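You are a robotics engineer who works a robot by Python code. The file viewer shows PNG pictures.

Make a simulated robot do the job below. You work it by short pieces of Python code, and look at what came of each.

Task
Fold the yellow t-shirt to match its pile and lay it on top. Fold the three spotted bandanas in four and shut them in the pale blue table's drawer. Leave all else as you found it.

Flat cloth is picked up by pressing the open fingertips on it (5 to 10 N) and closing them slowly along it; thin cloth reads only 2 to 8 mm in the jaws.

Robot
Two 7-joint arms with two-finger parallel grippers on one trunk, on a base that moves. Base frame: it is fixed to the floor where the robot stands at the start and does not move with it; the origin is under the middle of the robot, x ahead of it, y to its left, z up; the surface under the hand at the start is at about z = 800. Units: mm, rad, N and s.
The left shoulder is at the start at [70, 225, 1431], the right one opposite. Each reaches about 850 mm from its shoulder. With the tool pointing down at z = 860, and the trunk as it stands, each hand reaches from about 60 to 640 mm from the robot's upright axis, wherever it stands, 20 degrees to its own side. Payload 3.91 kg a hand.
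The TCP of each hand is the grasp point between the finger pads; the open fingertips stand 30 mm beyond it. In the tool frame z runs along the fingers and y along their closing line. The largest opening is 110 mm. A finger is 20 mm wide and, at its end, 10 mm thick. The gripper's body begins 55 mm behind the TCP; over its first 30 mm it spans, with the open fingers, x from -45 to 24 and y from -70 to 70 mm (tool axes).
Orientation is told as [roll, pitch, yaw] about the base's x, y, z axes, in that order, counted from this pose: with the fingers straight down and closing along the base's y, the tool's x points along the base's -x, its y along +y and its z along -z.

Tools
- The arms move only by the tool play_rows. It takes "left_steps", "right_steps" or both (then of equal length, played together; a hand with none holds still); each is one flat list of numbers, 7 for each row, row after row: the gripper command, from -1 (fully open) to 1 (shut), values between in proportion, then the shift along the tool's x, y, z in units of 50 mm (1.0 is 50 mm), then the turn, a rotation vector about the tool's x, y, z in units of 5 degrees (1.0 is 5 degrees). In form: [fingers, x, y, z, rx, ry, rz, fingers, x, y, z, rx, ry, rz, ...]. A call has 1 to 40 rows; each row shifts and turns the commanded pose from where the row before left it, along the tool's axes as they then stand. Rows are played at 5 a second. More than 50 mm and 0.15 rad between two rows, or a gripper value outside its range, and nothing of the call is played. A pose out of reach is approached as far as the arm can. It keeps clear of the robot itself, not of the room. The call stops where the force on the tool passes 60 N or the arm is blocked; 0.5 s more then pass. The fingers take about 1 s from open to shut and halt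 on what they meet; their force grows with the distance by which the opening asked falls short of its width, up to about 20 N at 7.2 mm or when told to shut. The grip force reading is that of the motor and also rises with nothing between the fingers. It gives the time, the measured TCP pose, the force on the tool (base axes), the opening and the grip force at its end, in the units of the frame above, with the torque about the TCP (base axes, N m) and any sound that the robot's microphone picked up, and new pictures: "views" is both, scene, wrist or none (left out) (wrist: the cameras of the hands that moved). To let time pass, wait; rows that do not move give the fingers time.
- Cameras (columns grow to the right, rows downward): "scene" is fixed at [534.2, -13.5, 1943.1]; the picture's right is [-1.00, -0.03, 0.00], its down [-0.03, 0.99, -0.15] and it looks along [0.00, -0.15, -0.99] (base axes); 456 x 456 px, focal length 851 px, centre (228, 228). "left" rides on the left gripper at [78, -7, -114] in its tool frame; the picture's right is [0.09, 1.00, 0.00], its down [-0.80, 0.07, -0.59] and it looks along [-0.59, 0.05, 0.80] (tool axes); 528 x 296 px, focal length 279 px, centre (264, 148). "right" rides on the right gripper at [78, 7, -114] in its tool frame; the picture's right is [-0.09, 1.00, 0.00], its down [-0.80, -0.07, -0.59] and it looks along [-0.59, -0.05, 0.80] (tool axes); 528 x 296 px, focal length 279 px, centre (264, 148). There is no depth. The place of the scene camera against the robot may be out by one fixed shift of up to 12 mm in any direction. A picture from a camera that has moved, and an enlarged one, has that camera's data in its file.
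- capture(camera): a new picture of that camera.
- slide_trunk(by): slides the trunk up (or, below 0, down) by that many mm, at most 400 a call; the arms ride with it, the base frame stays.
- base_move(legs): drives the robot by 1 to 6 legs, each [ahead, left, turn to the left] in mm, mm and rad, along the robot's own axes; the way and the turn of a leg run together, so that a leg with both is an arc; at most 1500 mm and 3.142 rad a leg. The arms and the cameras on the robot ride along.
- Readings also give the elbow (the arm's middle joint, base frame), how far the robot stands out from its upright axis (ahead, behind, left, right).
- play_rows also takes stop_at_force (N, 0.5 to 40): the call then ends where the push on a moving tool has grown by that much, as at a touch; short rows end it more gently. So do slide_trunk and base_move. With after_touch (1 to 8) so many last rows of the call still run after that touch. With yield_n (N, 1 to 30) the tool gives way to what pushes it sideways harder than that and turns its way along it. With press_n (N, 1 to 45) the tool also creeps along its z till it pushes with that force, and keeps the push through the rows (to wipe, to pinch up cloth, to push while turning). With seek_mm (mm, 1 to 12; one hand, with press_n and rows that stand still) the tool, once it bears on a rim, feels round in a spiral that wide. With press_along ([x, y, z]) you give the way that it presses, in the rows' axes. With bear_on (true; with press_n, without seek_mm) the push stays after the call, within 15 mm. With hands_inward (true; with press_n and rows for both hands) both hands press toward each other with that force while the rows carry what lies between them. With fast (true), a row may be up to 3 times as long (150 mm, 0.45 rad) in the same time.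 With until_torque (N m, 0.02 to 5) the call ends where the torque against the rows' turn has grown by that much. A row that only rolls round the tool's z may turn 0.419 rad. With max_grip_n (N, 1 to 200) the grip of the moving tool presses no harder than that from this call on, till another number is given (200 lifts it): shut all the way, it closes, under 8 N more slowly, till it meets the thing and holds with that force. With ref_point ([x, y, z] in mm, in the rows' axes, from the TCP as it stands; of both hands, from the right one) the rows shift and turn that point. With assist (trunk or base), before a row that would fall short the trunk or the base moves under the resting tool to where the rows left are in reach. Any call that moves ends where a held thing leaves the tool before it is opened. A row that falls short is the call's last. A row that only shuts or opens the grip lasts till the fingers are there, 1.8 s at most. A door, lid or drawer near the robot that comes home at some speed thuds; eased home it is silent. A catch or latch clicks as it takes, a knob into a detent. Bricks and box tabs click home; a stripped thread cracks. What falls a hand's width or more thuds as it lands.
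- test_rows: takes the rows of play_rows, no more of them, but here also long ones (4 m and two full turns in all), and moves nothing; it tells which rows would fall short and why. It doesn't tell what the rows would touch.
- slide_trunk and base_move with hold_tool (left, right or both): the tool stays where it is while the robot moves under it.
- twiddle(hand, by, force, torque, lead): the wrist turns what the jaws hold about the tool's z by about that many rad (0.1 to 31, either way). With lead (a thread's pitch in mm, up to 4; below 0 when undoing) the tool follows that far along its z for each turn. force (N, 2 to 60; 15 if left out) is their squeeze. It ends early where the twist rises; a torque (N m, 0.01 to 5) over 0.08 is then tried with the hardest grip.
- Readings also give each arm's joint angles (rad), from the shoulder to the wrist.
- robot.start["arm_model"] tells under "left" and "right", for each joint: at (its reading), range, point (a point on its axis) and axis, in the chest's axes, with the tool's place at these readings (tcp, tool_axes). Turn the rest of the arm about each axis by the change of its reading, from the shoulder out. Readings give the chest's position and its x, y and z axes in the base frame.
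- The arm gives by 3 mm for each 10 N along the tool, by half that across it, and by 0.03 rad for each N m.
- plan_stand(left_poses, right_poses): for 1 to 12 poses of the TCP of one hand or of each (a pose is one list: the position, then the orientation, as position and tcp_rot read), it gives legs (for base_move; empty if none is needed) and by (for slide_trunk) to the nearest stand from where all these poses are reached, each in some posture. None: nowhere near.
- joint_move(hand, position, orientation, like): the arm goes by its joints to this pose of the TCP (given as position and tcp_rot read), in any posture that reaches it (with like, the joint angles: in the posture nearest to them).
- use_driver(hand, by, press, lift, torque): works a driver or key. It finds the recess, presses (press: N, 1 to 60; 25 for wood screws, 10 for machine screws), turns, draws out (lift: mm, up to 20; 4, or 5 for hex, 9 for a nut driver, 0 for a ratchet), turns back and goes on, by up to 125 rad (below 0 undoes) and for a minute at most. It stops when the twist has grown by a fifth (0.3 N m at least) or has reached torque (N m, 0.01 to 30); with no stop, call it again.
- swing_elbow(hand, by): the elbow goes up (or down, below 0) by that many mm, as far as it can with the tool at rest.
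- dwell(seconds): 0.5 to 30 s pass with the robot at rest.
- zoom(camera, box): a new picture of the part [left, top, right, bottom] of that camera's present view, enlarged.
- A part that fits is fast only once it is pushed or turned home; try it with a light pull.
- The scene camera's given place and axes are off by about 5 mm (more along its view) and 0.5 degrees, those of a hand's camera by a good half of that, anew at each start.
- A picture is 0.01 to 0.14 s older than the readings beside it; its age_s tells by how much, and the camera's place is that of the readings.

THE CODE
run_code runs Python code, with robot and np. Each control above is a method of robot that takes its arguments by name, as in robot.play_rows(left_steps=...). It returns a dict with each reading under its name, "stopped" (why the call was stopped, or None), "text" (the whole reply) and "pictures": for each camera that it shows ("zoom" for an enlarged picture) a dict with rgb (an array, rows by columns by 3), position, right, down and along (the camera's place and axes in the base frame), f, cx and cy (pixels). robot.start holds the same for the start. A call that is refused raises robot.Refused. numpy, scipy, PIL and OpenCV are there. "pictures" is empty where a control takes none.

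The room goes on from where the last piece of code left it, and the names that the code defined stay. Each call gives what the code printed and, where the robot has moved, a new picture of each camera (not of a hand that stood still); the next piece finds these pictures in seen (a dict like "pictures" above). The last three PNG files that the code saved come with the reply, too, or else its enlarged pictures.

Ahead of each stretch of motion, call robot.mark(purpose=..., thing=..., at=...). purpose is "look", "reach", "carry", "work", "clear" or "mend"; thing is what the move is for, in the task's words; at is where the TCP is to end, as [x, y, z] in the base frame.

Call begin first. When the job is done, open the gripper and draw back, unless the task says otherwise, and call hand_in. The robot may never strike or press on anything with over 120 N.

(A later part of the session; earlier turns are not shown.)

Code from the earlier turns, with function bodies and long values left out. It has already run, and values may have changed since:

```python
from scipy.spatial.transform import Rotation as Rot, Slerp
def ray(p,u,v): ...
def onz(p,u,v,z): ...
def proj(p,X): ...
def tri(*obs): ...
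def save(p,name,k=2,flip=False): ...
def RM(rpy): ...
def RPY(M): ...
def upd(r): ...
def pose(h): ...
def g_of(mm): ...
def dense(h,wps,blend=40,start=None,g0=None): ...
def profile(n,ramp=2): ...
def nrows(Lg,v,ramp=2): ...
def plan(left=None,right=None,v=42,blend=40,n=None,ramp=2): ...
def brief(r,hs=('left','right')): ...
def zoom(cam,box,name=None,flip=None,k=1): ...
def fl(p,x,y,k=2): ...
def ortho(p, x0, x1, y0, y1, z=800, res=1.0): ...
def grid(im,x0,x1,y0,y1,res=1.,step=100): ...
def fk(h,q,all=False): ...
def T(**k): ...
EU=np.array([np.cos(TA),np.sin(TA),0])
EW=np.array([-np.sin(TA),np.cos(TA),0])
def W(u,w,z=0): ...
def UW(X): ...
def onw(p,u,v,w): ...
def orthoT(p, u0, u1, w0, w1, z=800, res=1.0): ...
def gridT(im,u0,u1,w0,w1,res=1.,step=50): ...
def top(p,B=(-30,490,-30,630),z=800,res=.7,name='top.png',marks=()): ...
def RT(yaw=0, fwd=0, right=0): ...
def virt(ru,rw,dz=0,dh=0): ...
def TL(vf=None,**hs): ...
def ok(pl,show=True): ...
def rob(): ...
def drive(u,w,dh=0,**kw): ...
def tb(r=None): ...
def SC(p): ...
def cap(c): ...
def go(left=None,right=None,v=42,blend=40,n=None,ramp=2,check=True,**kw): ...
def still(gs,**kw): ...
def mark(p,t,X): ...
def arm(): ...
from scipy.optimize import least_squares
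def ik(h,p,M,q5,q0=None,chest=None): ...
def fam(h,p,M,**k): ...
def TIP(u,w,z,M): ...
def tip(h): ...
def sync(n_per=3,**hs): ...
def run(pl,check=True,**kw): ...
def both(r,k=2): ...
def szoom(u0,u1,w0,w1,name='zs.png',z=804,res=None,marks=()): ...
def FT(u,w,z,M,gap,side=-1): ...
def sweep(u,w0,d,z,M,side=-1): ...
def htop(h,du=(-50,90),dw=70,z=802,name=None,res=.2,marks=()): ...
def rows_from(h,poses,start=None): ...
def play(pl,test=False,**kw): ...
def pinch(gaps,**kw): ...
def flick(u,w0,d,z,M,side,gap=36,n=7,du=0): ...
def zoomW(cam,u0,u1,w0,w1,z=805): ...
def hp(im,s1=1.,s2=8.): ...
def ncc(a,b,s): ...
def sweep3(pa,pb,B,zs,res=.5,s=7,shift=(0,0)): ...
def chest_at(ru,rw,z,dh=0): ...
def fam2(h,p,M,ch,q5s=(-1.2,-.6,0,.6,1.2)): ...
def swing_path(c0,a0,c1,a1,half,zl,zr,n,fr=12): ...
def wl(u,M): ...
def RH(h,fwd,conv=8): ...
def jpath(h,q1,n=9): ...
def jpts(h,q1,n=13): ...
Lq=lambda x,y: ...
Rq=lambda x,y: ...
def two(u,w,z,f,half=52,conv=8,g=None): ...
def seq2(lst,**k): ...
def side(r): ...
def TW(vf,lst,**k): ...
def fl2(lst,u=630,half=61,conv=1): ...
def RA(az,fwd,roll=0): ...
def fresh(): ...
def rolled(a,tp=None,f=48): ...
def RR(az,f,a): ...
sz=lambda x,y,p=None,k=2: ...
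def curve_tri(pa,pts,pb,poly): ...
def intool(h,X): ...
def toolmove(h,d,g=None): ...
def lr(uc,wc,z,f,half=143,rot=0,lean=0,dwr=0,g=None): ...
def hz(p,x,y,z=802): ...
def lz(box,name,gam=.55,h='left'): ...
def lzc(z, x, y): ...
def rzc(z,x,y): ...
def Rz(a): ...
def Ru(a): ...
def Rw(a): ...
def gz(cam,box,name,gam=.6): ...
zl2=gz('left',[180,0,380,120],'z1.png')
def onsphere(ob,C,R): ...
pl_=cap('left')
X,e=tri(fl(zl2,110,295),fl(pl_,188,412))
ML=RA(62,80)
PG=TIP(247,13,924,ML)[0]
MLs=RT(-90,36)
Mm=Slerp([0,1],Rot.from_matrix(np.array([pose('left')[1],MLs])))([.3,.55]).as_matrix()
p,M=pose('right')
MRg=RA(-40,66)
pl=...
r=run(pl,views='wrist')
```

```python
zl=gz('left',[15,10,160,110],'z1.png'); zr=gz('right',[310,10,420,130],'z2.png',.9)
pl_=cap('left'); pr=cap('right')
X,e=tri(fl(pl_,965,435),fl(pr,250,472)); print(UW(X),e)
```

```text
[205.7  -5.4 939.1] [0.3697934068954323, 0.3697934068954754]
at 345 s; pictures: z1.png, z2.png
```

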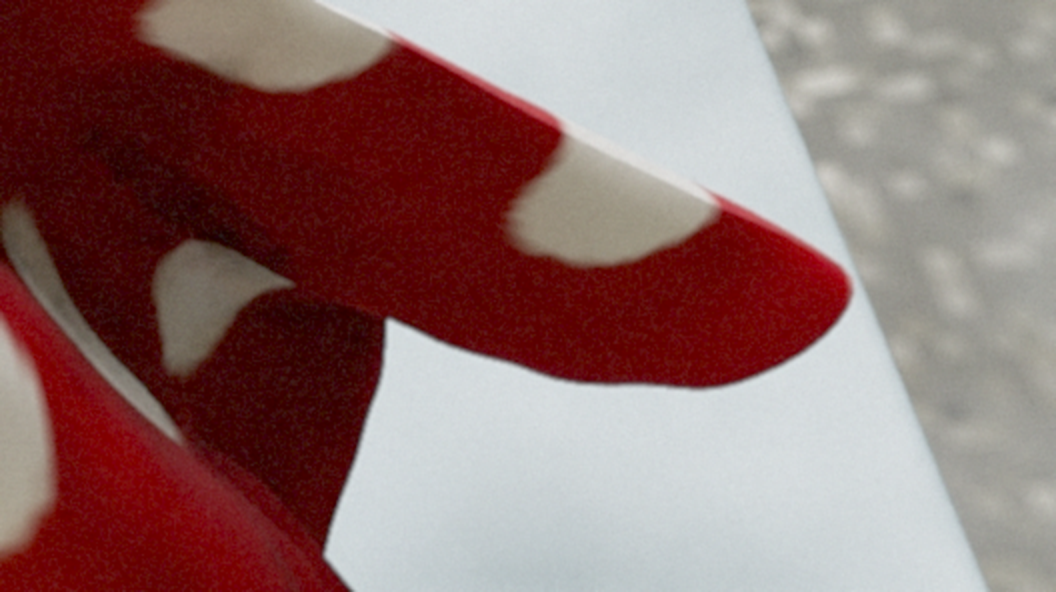

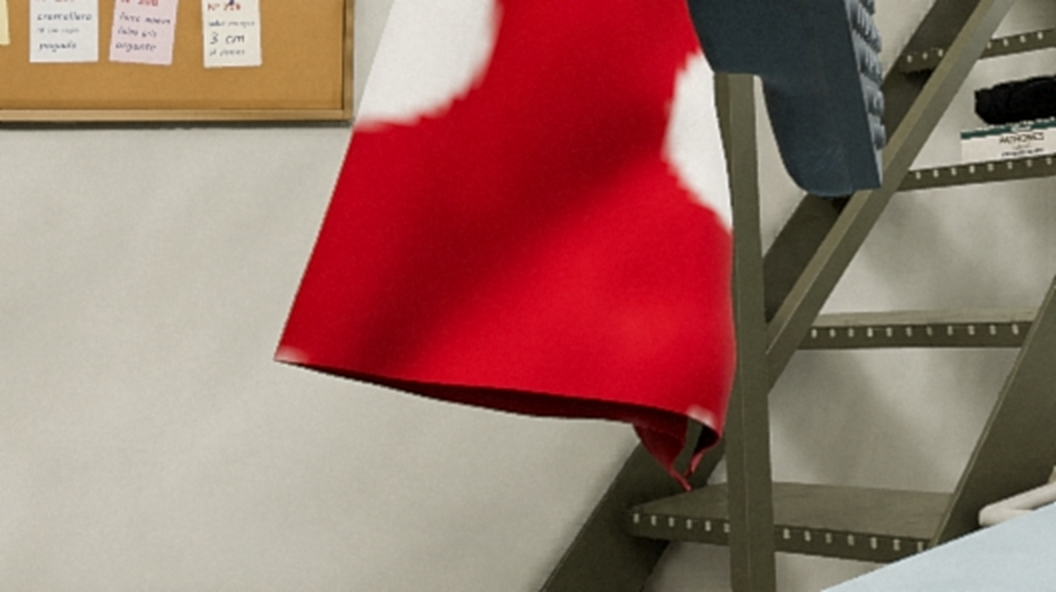

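```python
ML2=RT(-72,38,4); MRg=RA(-20,68)
PG=TIP(338,40,941,MRg)[0]
mark('mend','red spotted bandana',PG)
pl=plan(left=[TIP(245,110,1200,ML2)],right=[(PG-85*MRg[:,2],MRg,g_of(30))],v=26); r=run(pl,views='wrist'); both(r)
zs=gz('scene',[0,0,250,180],'z3.png',.8)
```

```text
t 348.2 stopped None robot u,w,dh [ 235.1 -473.2    0.2] chest z 1439.8
  left uwz [ 241.8   91.8 1223. ] lean fwd/right 37.9 5.1 yaw -78.2 F [1.1, -1.7, 1.6] gap 2.2 gf 20.0
  right uwz [375.  -59.5 984. ] lean fwd/right 66.7 -40.8 yaw 20.7 F [-1.8, -0.1, -1.5] gap 29.8 gf 0.0
left q [1.68, 0.31, -1.67, 1.71, -1.28, -0.55, 1.62] elbow(chest) [355.8 299.2  29.1]
right q [-0.62, -0.13, 0.1, 1.87, -0.45, -0.11, -0.21] elbow(chest) [ -90.2 -186.3 -254. ]
at 349 s; pictures: scene, right, left, l.png, r.png, z3.png
```

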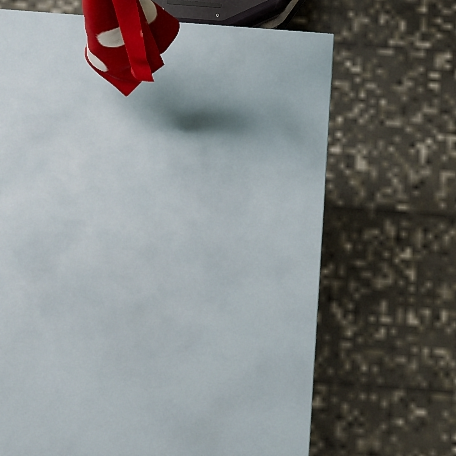

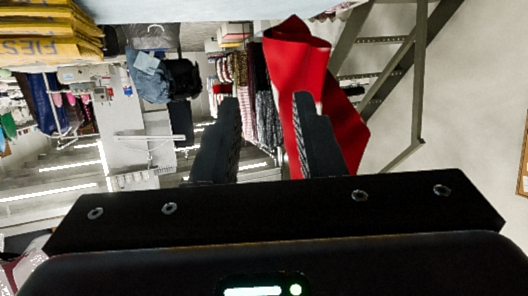

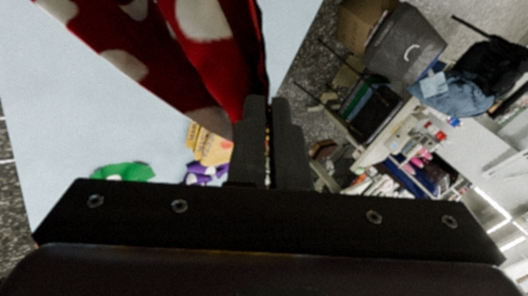

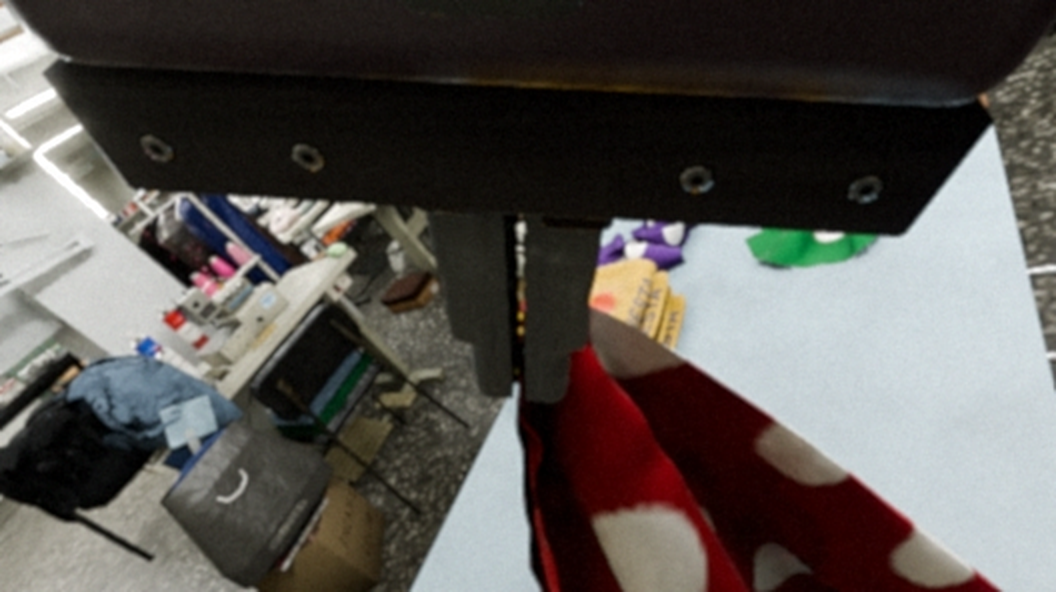

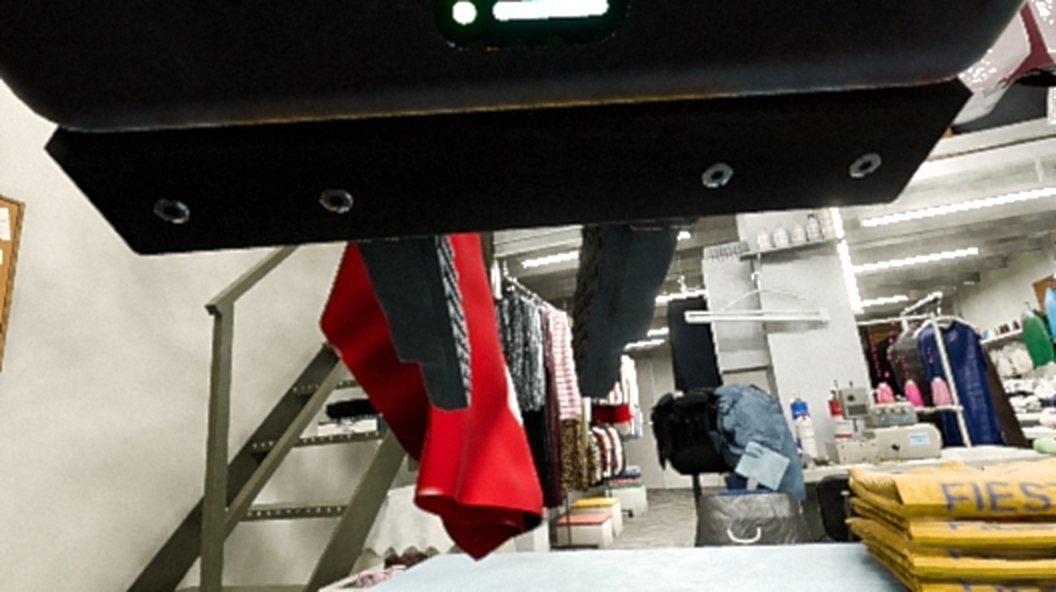

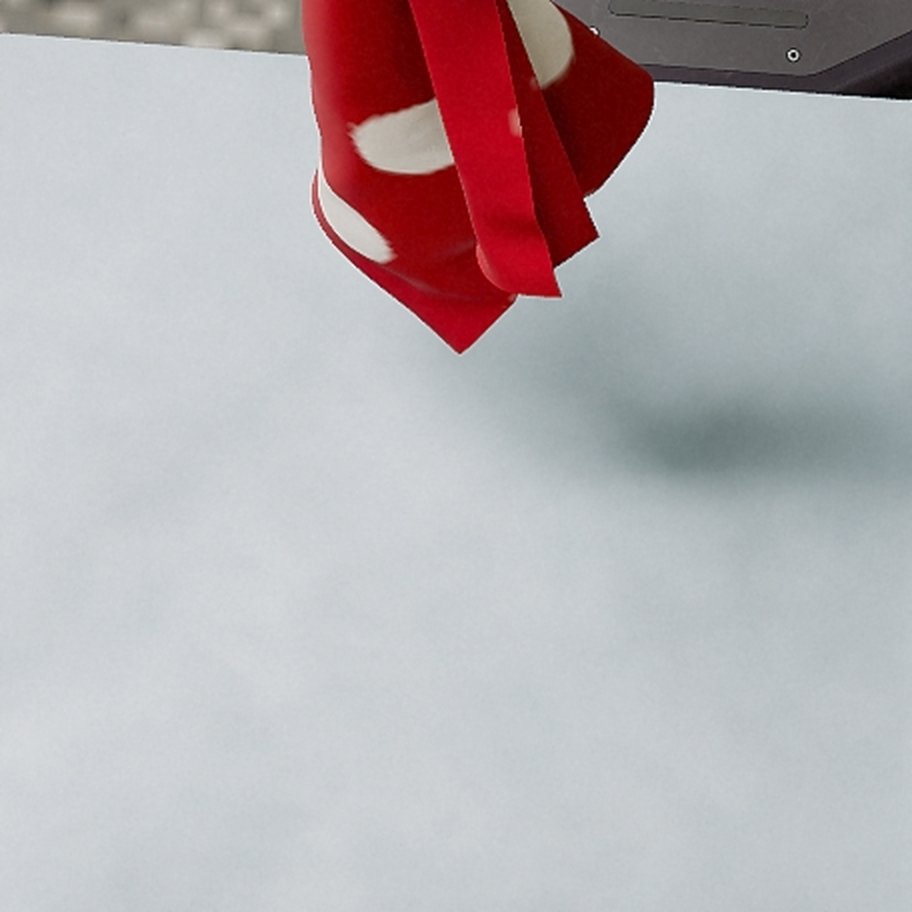

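```python
zr=gz('right',[250,0,350,90],'z2.png',.9)
pl_=cap('left'); pr=cap('right')
def ray_plane(ob,pic,a,b):
    o,d=ray(*ob); o1,d1=ray(*fl(pic,*a)); _,d2=ray(*fl(pic,*b)); n=np.cross(d1,d2); return o+d*((o1-o)@n)/(d@n)
X=ray_plane(fl(pr,432,492),pl_,(775,422),(1000,591)); print(UW(X))
p,M=pose('left'); print(np.linalg.norm(X-(p+12*M[:,2])))
for az in (-20,-30,-40):
    Mx=RA(az,68); fam2('right',TIP(305,45,935,Mx)[0],Mx,chest_at(235,-473,1440))
```

```text
[305.6  17.2 938.2]
294.0999818021996
   q5 -1.2: q1 0.88 q2 -0.79 q4 1.37 q6 -0.98 q7 -1.54 X | q5 -0.6: q1 -0.25 q2 -0.53 q4 1.51 q6 -0.24 q7 -0.65 X | q5 0.0: q1 -0.26 q2 0.13 q4 1.55 q6 -0.07 q7 0.03 | q5 0.6: q1 0.23 q2 0.60 q4 1.51 q6 -0.24 q7 0.71 | q5 1.2: q1 1.13 q2 0.20 q4 1.37 q6 -0.98 q7 1.60 X
   q5 -1.2: q1 0.59 q2 -0.79 q4 1.35 q6 -0.98 q7 -1.27 X | q5 -0.6: q1 -0.25 q2 -0.19 q4 1.49 q6 -0.19 q7 -0.35 | q5 0.0: q1 -0.12 q2 0.41 q4 1.53 q6 -0.03 q7 0.30 | q5 0.6: q1 0.53 q2 0.71 q4 1.49 q6 -0.19 q7 0.95 | q5 1.2: q1 1.24 q2 0.04 q4 1.35 q6 -0.98 q7 1.87 X
   q5 -1.2: q1 0.37 q2 -0.69 q4 1.31 q6 -0.96 q7 -1.06 X | q5 -0.6: q1 -0.17 q2 0.13 q4 1.44 q6 -0.07 q7 -0.08 | q5 0.0: q1 0.08 q2 0.62 q4 1.48 q6 0.08 q7 0.51 | q5 0.6: q1 0.77 q2 0.73 q4 1.44 q6 -0.07 q7 1.10 | q5 1.2: q1 1.27 q2 -0.11 q4 1.30 q6 -0.96 q7 2.08 X
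at 350 s; pictures: z2.png
```

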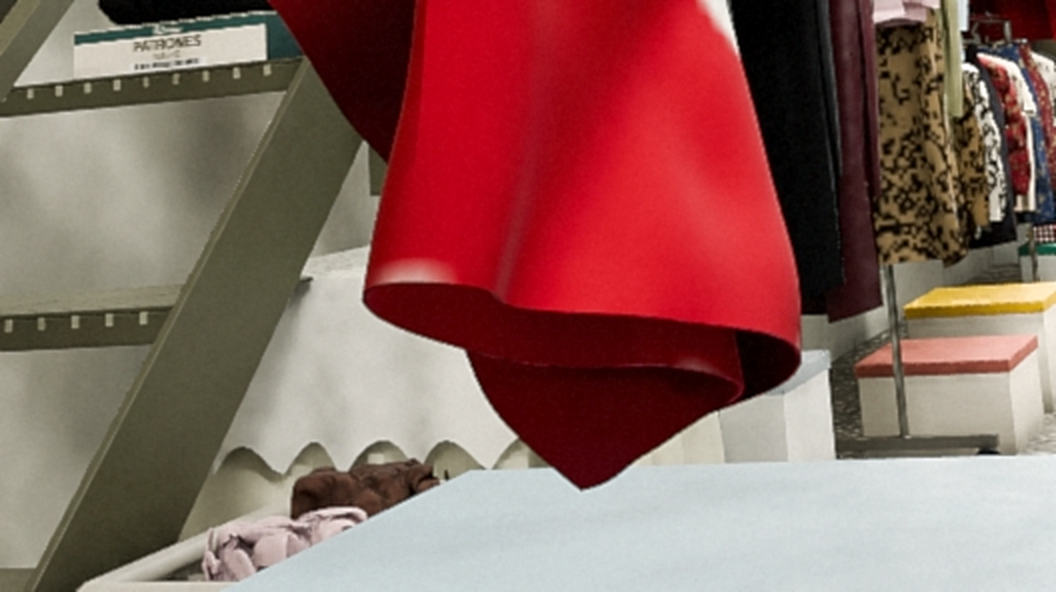

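```python
p,M=pose('left'); ML3=Rz(28)@M
MRg=RA(-22,68); PG=TIP(335,75,941,MRg)[0]
pl=plan(left=[TIP(243,110,1200,ML3)],right=[(PG-65*MRg[:,2],MRg,g_of(32))],v=26); r=run(pl,views='wrist'); both(r)
zs=gz('scene',[0,0,250,180],'z3.png',.8)
```

```text
t 352.4 stopped None robot u,w,dh [ 235.1 -473.2    0.2] chest z 1440.1
  left uwz [ 250.5   92.7 1224. ] lean fwd/right 36.0 -16.2 yaw -50.0 F [0.0, -0.3, 1.3] gap 2.2 gf 20.0
  right uwz [368.1  -7.1 976.4] lean fwd/right 66.9 -42.9 yaw 21.7 F [-3.2, -2.5, 0.6] gap 32.6 gf 0.1
left q [1.87, -0.04, -1.91, 1.45, -1.45, -0.3, 2.26] elbow(chest) [353.3 195.5  81.9]
right q [-0.44, -0.12, 0.09, 1.74, -0.44, -0.15, -0.2] elbow(chest) [ -44.2 -190.7 -277.1]
at 353 s; pictures: scene, right, left, l.png, r.png, z3.png
```

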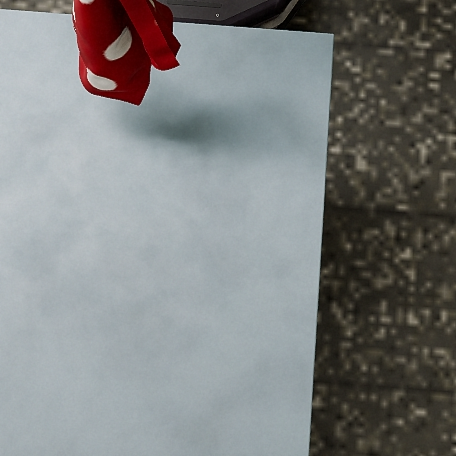

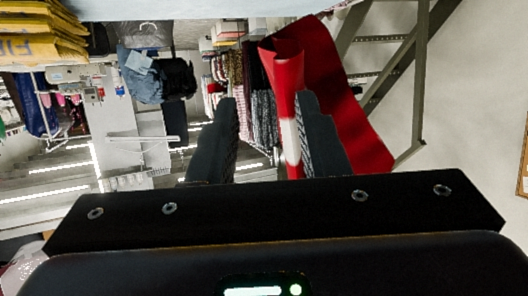

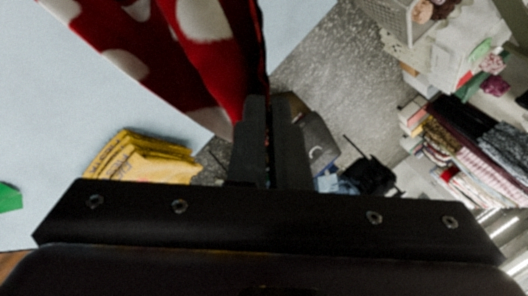

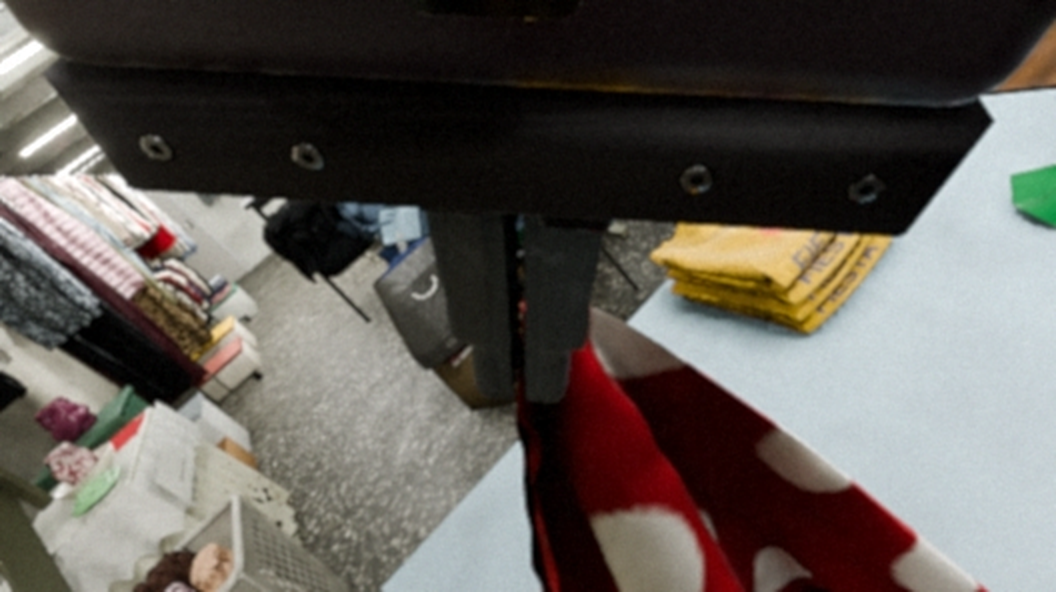

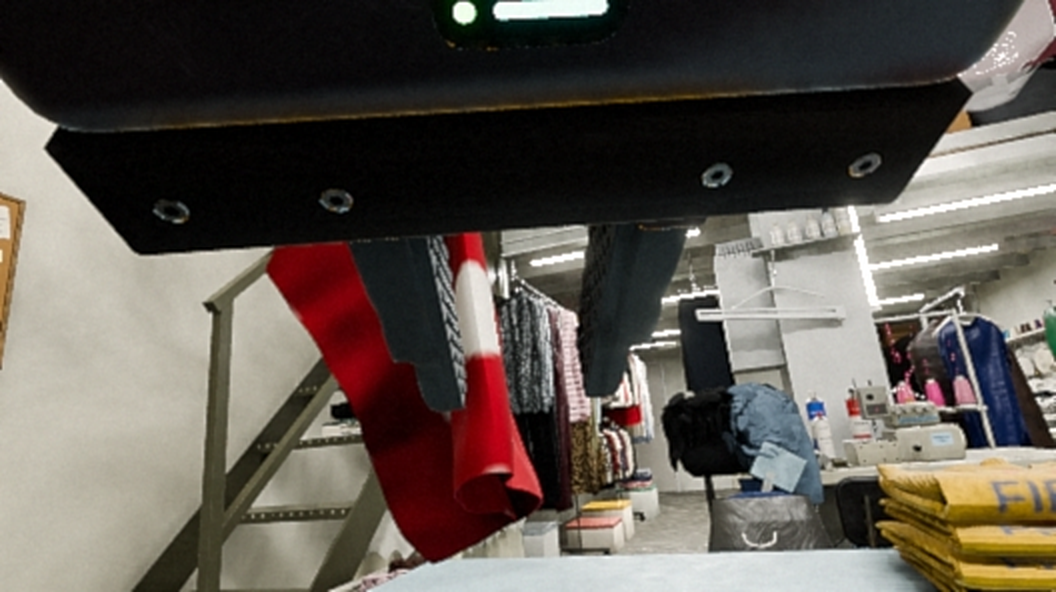

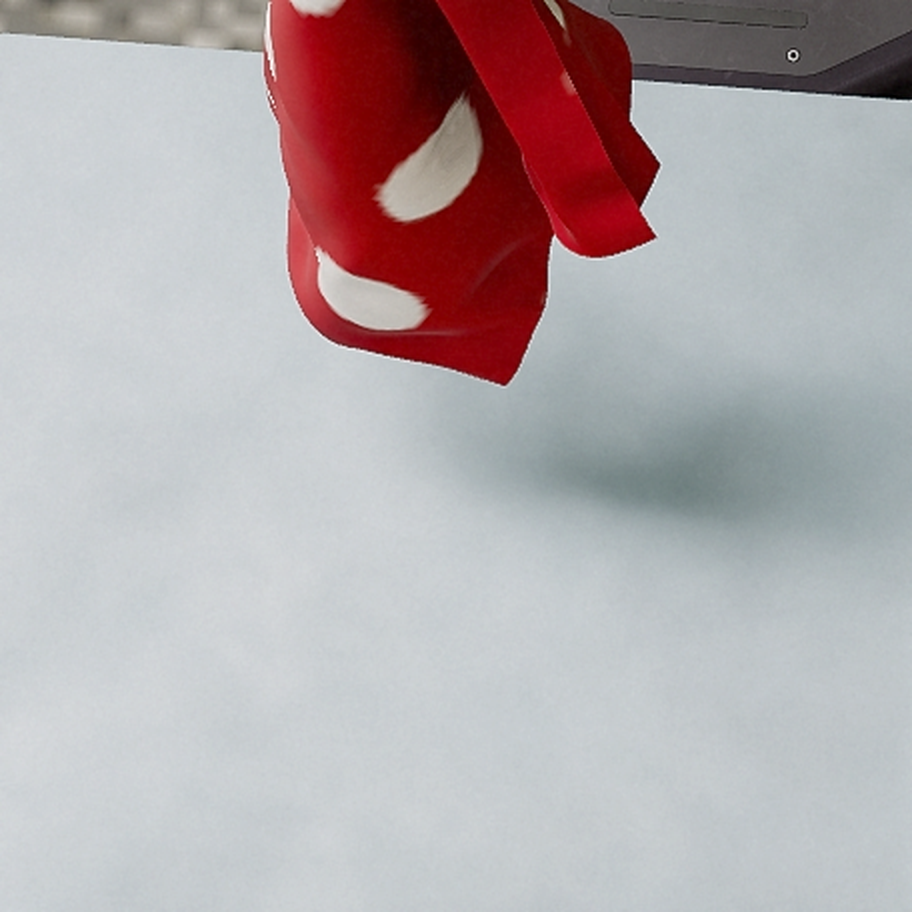

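```python
pr_old=pr; pl_old=pl_
pl_=cap('left'); pr=cap('right')
X=ray_plane(fl(pr,497,470),pl_,(778,428),(985,586)); print(UW(X),intool('right',X))
# earlier right view carried along with the left hand's turn
def axes(p): return np.array([p['right'],p['down'],p['along']]).T
Q=axes(pl_)@axes(pl_old).T
q=dict(pr_old); q['position']=np.array(pl_['position'])+Q@(np.array(pr_old['position'])-pl_old['position'])
for k in ('right','down','along'): q[k]=Q@np.array(pr_old[k])
X2,e=tri(fl(pr,497,470),fl(q,432,492)); print(UW(X2),e,intool('right',X2))
zr=gz('right',[235,10,335,100],'z2.png',.9)
```

```text
[336.   43.6 938.9] [13.2 11.3 38.6]
[325.9  67.3 937.9] [0.027019190147648427, 0.02701919014799718] [ 4.6 11.9 62.9]
at 353 s; pictures: z2.png
```

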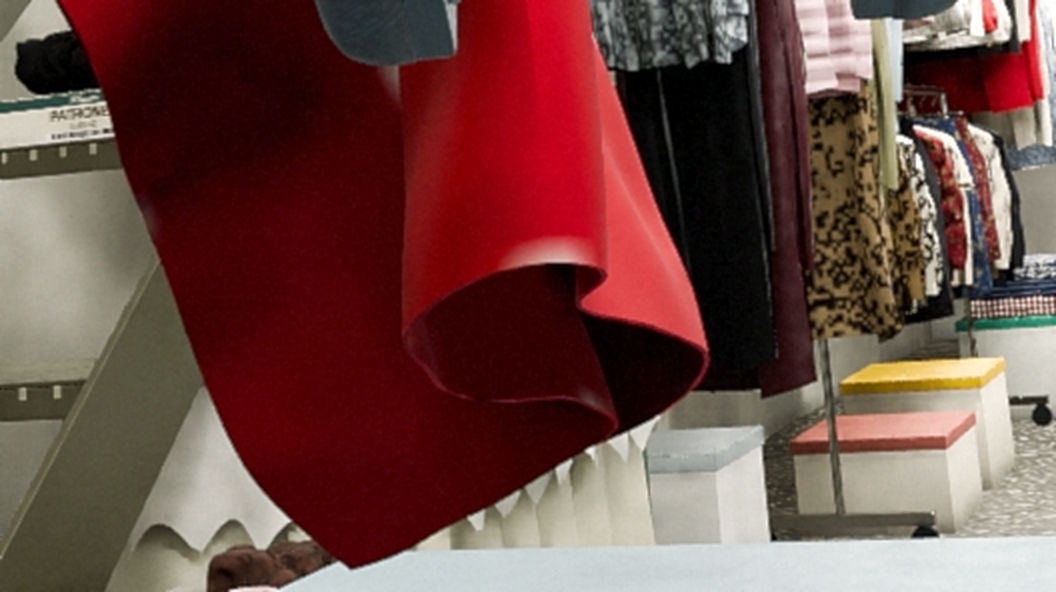

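```python
zr=gz('right',[225,45,345,180],'z2.png',.9)
rays=[ray(*fl(pr,*xy)) for xy in ((470,260),(485,355),(497,470))]
def res(t):
    P=[o+d*k for (o,d),k in zip(rays,t)]
    return np.r_[np.linalg.norm(P[0]-P[1])-45,np.linalg.norm(P[1]-P[2])-45.5,(P[0]+P[2])/2-P[1]]
o=least_squares(res,[220,200,190]); print(o.x,o.fun.round(1)); 
for (a,d),k in zip(rays,o.x): print(UW(a+d*k),intool('right',a+d*k))
X,e=tri(fl(pl_,915,538),fl(pr,470,260)); print(UW(X),e)
X,e=tri(fl(pl_,975,580),fl(pr,485,355)); print(UW(X),e,intool('right',X))
```

```text
[247.3 227.6 215.6] [ 0.1 -0.1 -1.  -0.4 -0.2]
[ 314.6   78.8 1026.4] [-83.1  18.2  44.2]
[321.9  71.9 982.4] [-38.9  13.9  51.9]
[327.3  64.1 938. ] [ 5.8 11.8 59.6]
[ 316.2   76.6 1025.8] [0.6407631535677576, 0.6407631535679158]
[326.3  66.1 982.1] [1.9224982350124364, 1.9224982350124085] [-36.   11.9  45.5]
at 353 s; pictures: z2.png
```

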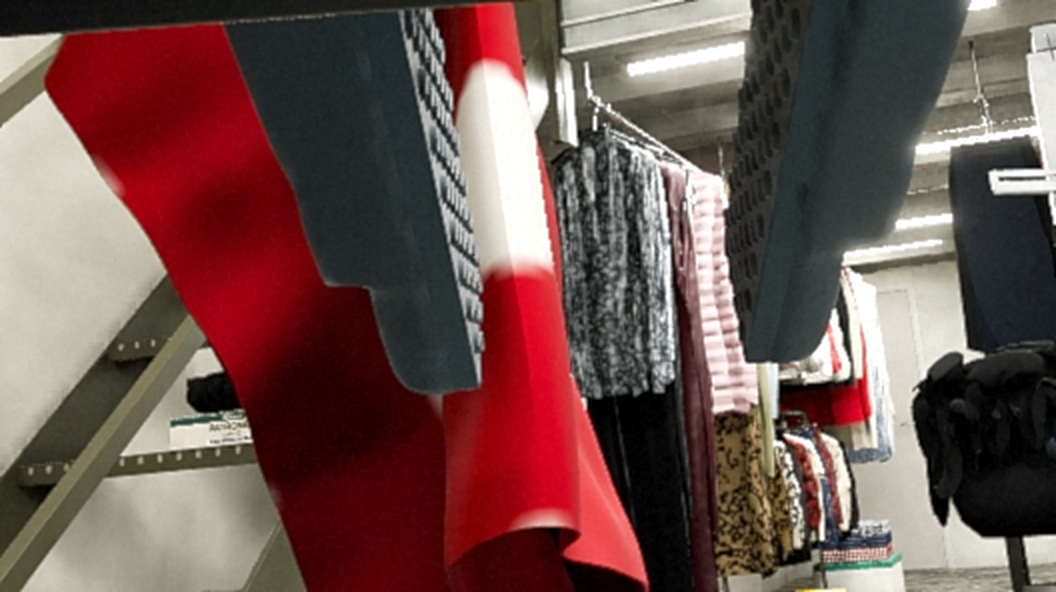

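```python
mark('mend','red spotted bandana',toolmove('right',[-1,15,52])[0])
pl=plan(right=[toolmove('right',[-1,14,18],g_of(34)),toolmove('right',[-1,15,52],g_of(34))],v=18,blend=10); r=run(pl,views='wrist')
zr=gz('right',[205,45,325,180],'z2.png',.9)
r=still({'right':[g_of(20),1,1,1,1,1]},views='wrist'); both(r)
```

```text
t 354.2 stopped None robot u,w,dh [ 235.1 -473.2    0.2] chest z 1440.1
  left uwz [ 250.6   92.  1224. ] lean fwd/right 36.0 -16.2 yaw -50.0 F [0.3, 0.0, 1.6] gap 2.2 gf 19.7
  right uwz [335.8  33.  957.5] lean fwd/right 66.9 -42.9 yaw 21.7 F [-0.4, -0.3, 0.5] gap 32.6 gf 0.0
left q [1.87, -0.04, -1.91, 1.45, -1.45, -0.3, 2.27] elbow(chest) [353.1 195.4  82. ]
right q [-0.3, -0.15, 0.03, 1.57, -0.36, -0.14, -0.26] elbow(chest) [  -2.8 -179.8 -289. ]
t 356.0 stopped None robot u,w,dh [ 235.1 -473.2    0.2] chest z 1440.1
  left uwz [ 250.6   92.3 1223.9] lean fwd/right 36.0 -16.2 yaw -50.0 F [0.3, 0.0, 1.6] gap 2.2 gf 20.0
  right uwz [336.1  33.1 957.8] lean fwd/right 66.8 -42.7 yaw 21.4 F [-1.6, -0.4, 1.1] gap 1.9 gf 20.2
at 356 s; pictures: scene, right, z2.png, r.png
```

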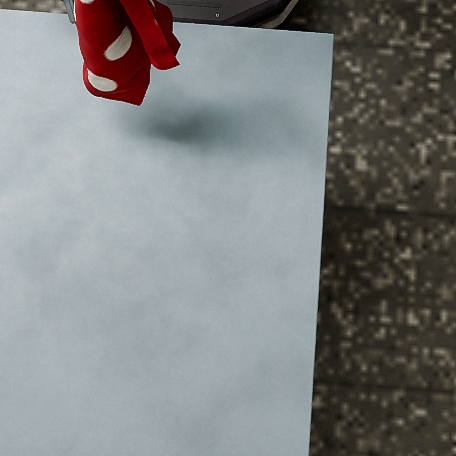

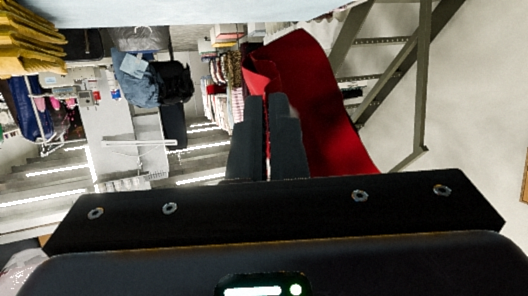

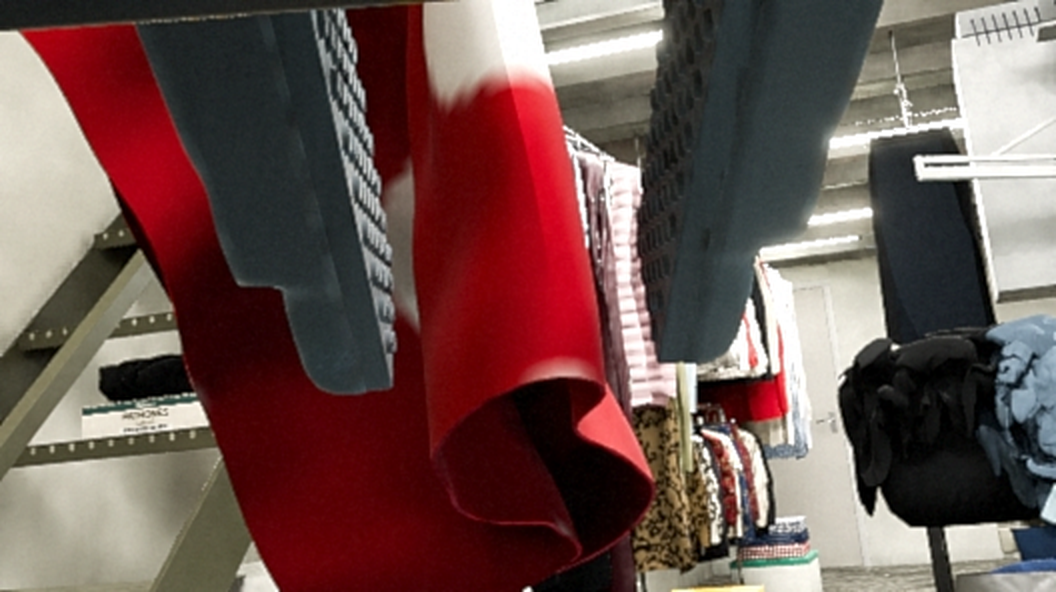

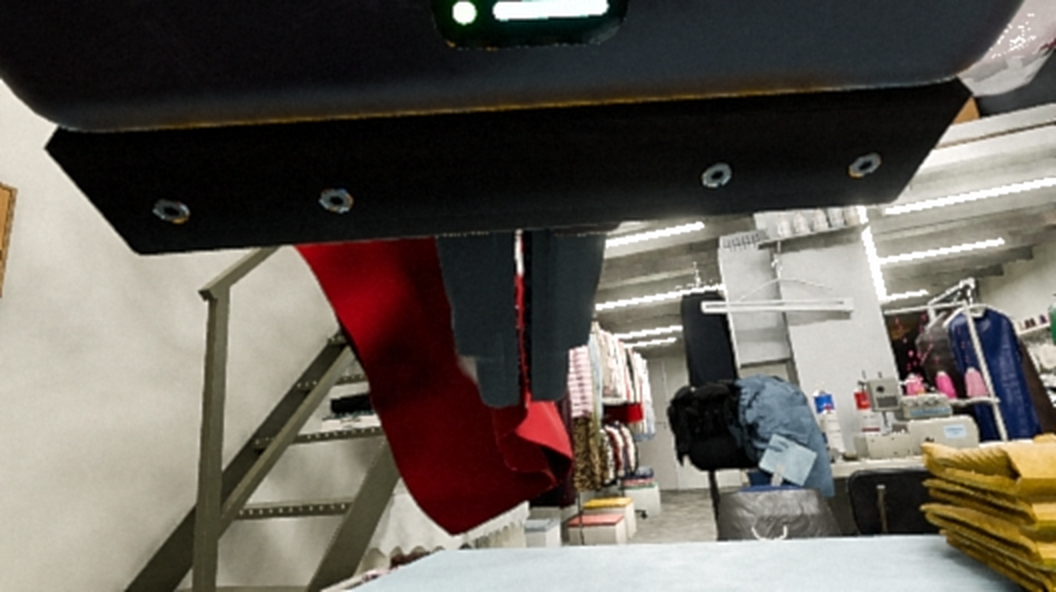

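```python
def mix(A,B,t): return Slerp([0,1],Rot.from_matrix(np.array([A,B])))(t).as_matrix()
MLs=RT(-90,30,4); MRs=RT(90,30,0)
Ml=pose('left')[1]; Mr=pose('right')[1]
L=[TIP(200,95,1165,mix(Ml,MLs,.33)),TIP(145,75,1095,mix(Ml,MLs,.67)),TIP(95,60,1010,MLs)]
R=[TIP(350,62,975,mix(Mr,MRs,.33)),TIP(372,60,1000,mix(Mr,MRs,.67)),TIP(375,60,1010,MRs)]
mark('mend','red spotted bandana',R[-1][0])
pl=sync(5,left=L,right=R); r=run(pl,views='wrist'); both(r)
```

```text
t 359.9 stopped None robot u,w,dh [ 235.1 -473.2    0.2] chest z 1440.4
  left uwz [  92.6   45.2 1035.1] lean fwd/right 30.3 4.7 yaw -91.8 F [1.0, 0.3, 1.6] gap 2.2 gf 20.2
  right uwz [ 374.3   44.6 1036.4] lean fwd/right 29.9 -0.2 yaw 90.3 F [-2.1, 0.9, 0.0] gap 1.9 gf 19.9
left q [1.58, 0.67, -2.18, 1.84, -0.63, -0.58, 0.98] elbow(chest) [309.8 399.3  -8.1]
right q [0.08, 0.34, -0.4, 1.85, -0.41, -1.29, -0.67] elbow(chest) [ 107.6 -317.4 -282.1]
at 360 s; pictures: scene, right, left, l.png, r.png
```

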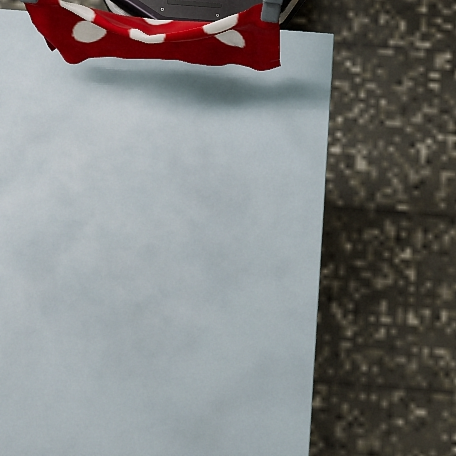

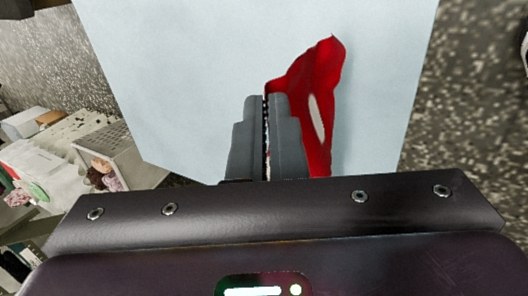

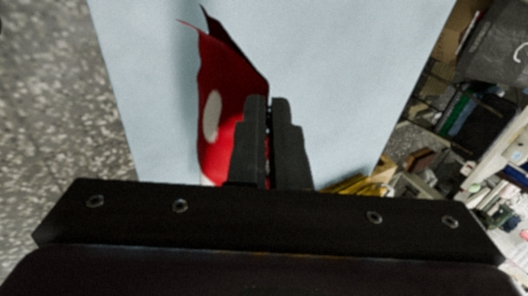

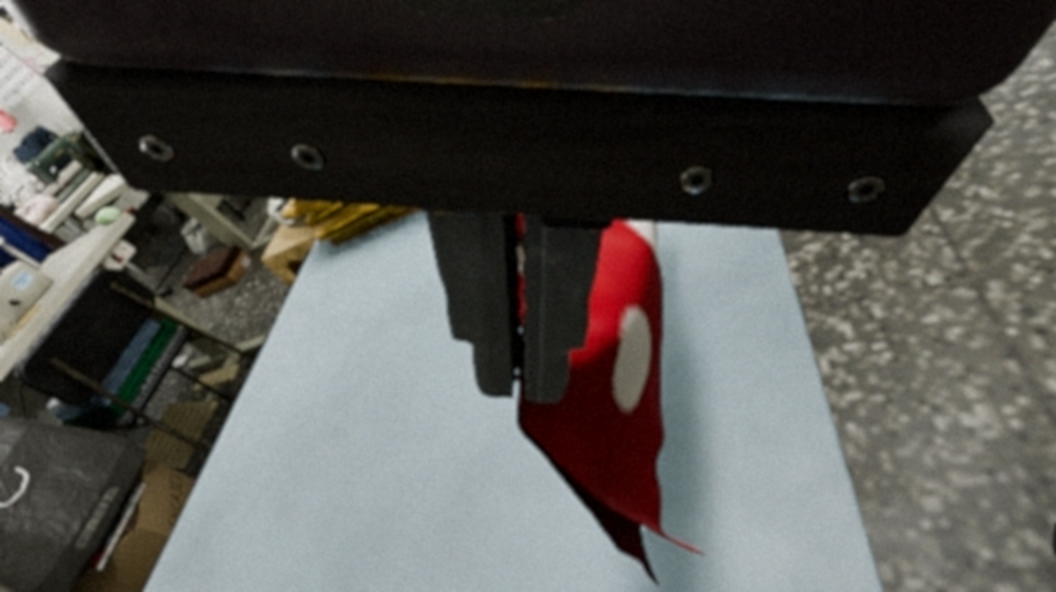

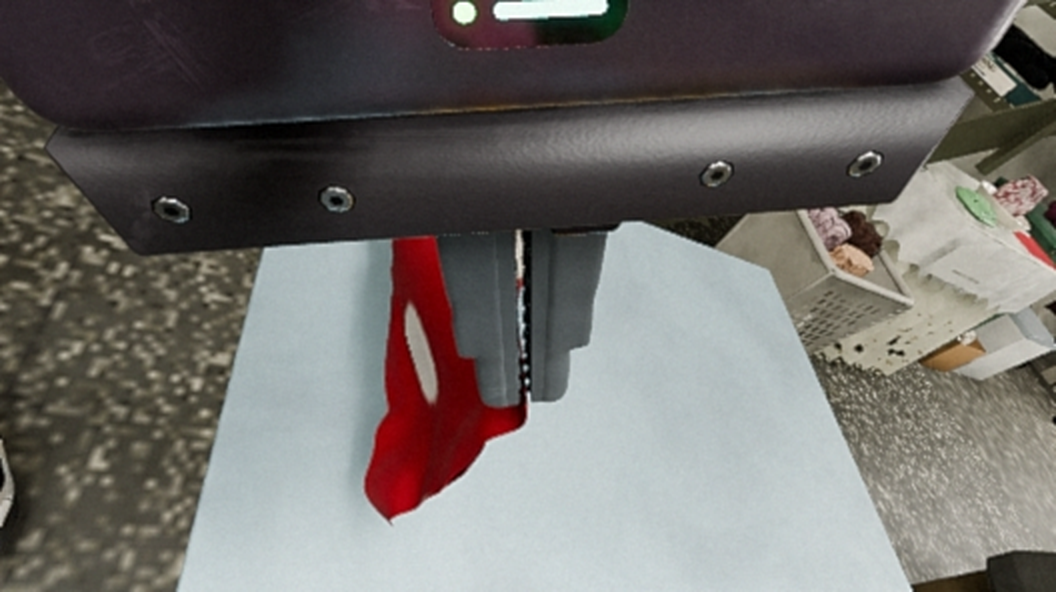

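```python
M1=RT(-90,22,0); M2=RT(90,22,0); M3=RT(-90,12,0); M4=RT(90,12,0)
L=[TIP(90,-5,1005,M1),TIP(89,-48,960,M1),TIP(89,-42,862,M3)]
R=[TIP(380,-5,1005,M2),TIP(381,-48,960,M2),TIP(381,-42,862,M4)]
mark('mend','red spotted bandana',W(381,170,890))
pl=plan(left=L,right=R,v=34); r=run(pl,views='wrist'); both(r)
```

```text
t 362.6 stopped None robot u,w,dh [ 235.1 -473.2    0.2] chest z 1439.4
  left uwz [ 89.2 -49.  891.7] lean fwd/right 12.1 0.2 yaw -90.1 F [0.7, 0.0, 1.3] gap 2.2 gf 19.9
  right uwz [380.4 -48.3 891.4] lean fwd/right 12.0 0.3 yaw 89.8 F [-1.6, -0.4, 0.0] gap 1.9 gf 19.9
left q [1.25, 0.53, -2.17, 1.6, -0.68, -0.47, 0.98] elbow(chest) [314.4 363.6 -93.3]
right q [-0.06, 0.3, -0.41, 1.62, -0.44, -1.22, -0.68] elbow(chest) [  67.4 -304.3 -289.2]
at 363 s; pictures: scene, right, left, l.png, r.png
```

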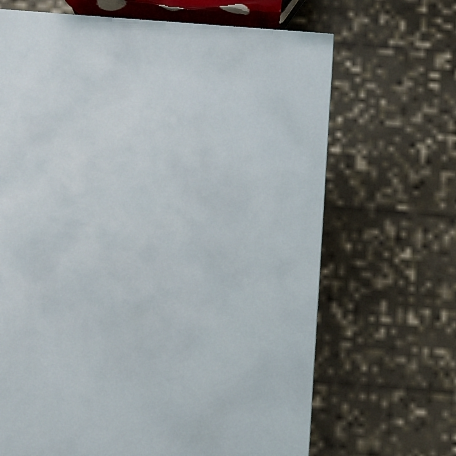

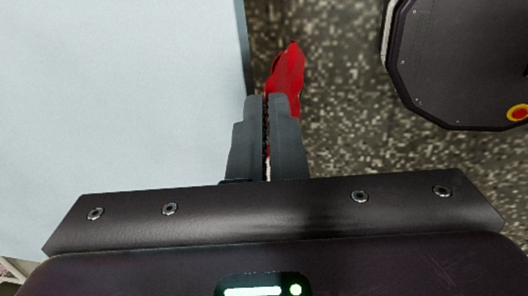

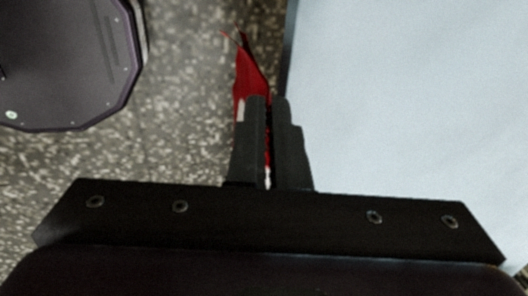

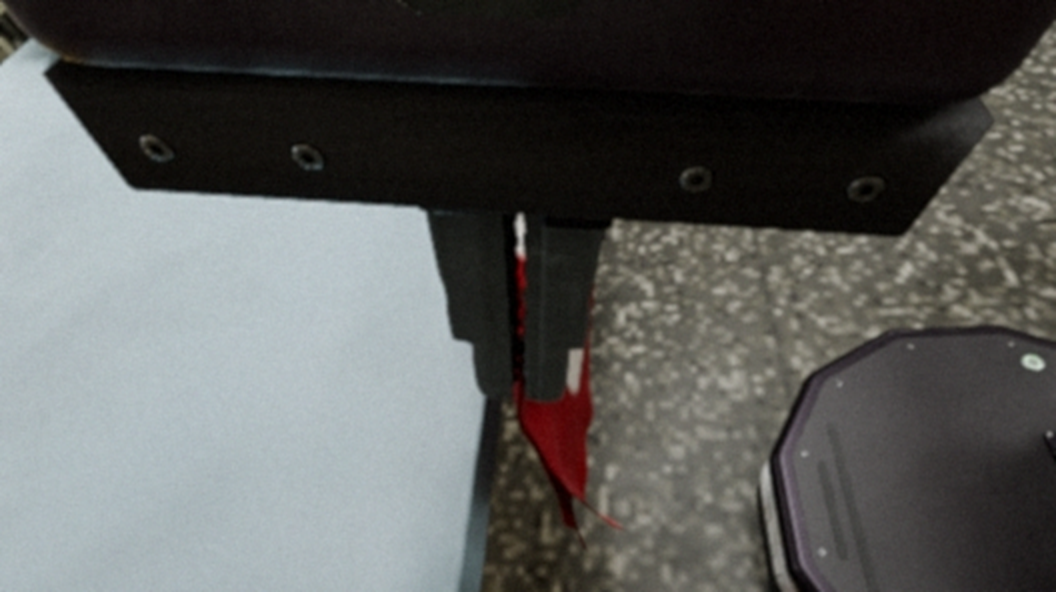

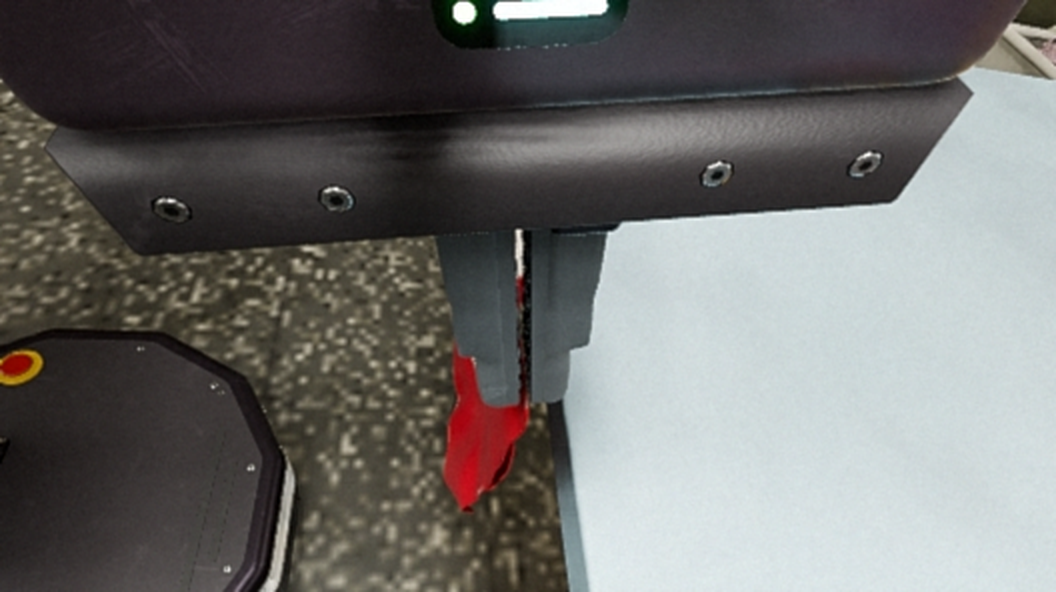

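```python
drive(235,-290)
M3=RT(-90,-4,0); M4=RT(90,-4,0)
L=[TIP(88,205,818,M3)]; R=[TIP(382,205,818,M4)]
pl=plan(left=L,right=R,v=18); r=run(pl,views='wrist'); both(r); szoom(30,430,-10,260)
```

```text
t 365.7 stopped None robot u,w,dh [ 240.3 -287.8   -0.1] chest z 1439.4
  left uwz [ 90.1 137.8 891.4] lean fwd/right 11.8 0.3 yaw -90.3 F [0.8, 0.1, 1.4] gap 2.2 gf 20.1
  right uwz [381.6 137.7 891.3] lean fwd/right 12.0 0.3 yaw 89.7 F [-1.0, -0.1, -1.5] gap 1.9 gf 20.3
t 368.0 stopped None robot u,w,dh [ 240.2 -287.9    0. ] chest z 1439.4
  left uwz [ 88.3 206.8 848.2] lean fwd/right -3.8 0.1 yaw -90.0 F [1.7, -0.4, 1.4] gap 2.2 gf 20.0
  right uwz [381.6 207.2 848.3] lean fwd/right -4.1 -0.0 yaw 89.8 F [0.0, -0.9, -1.4] gap 1.9 gf 20.0
left q [1.15, 0.23, -2.12, 0.9, -0.86, 0.08, 0.8] elbow(chest) [ 330.3  276.6 -128.9]
right q [0.33, 0.05, -0.24, 0.98, -0.56, -1.31, -0.82] elbow(chest) [ 180.1 -235.9 -276.7]
at 368 s; pictures: scene, right, left, l.png, r.png, zs.png
```

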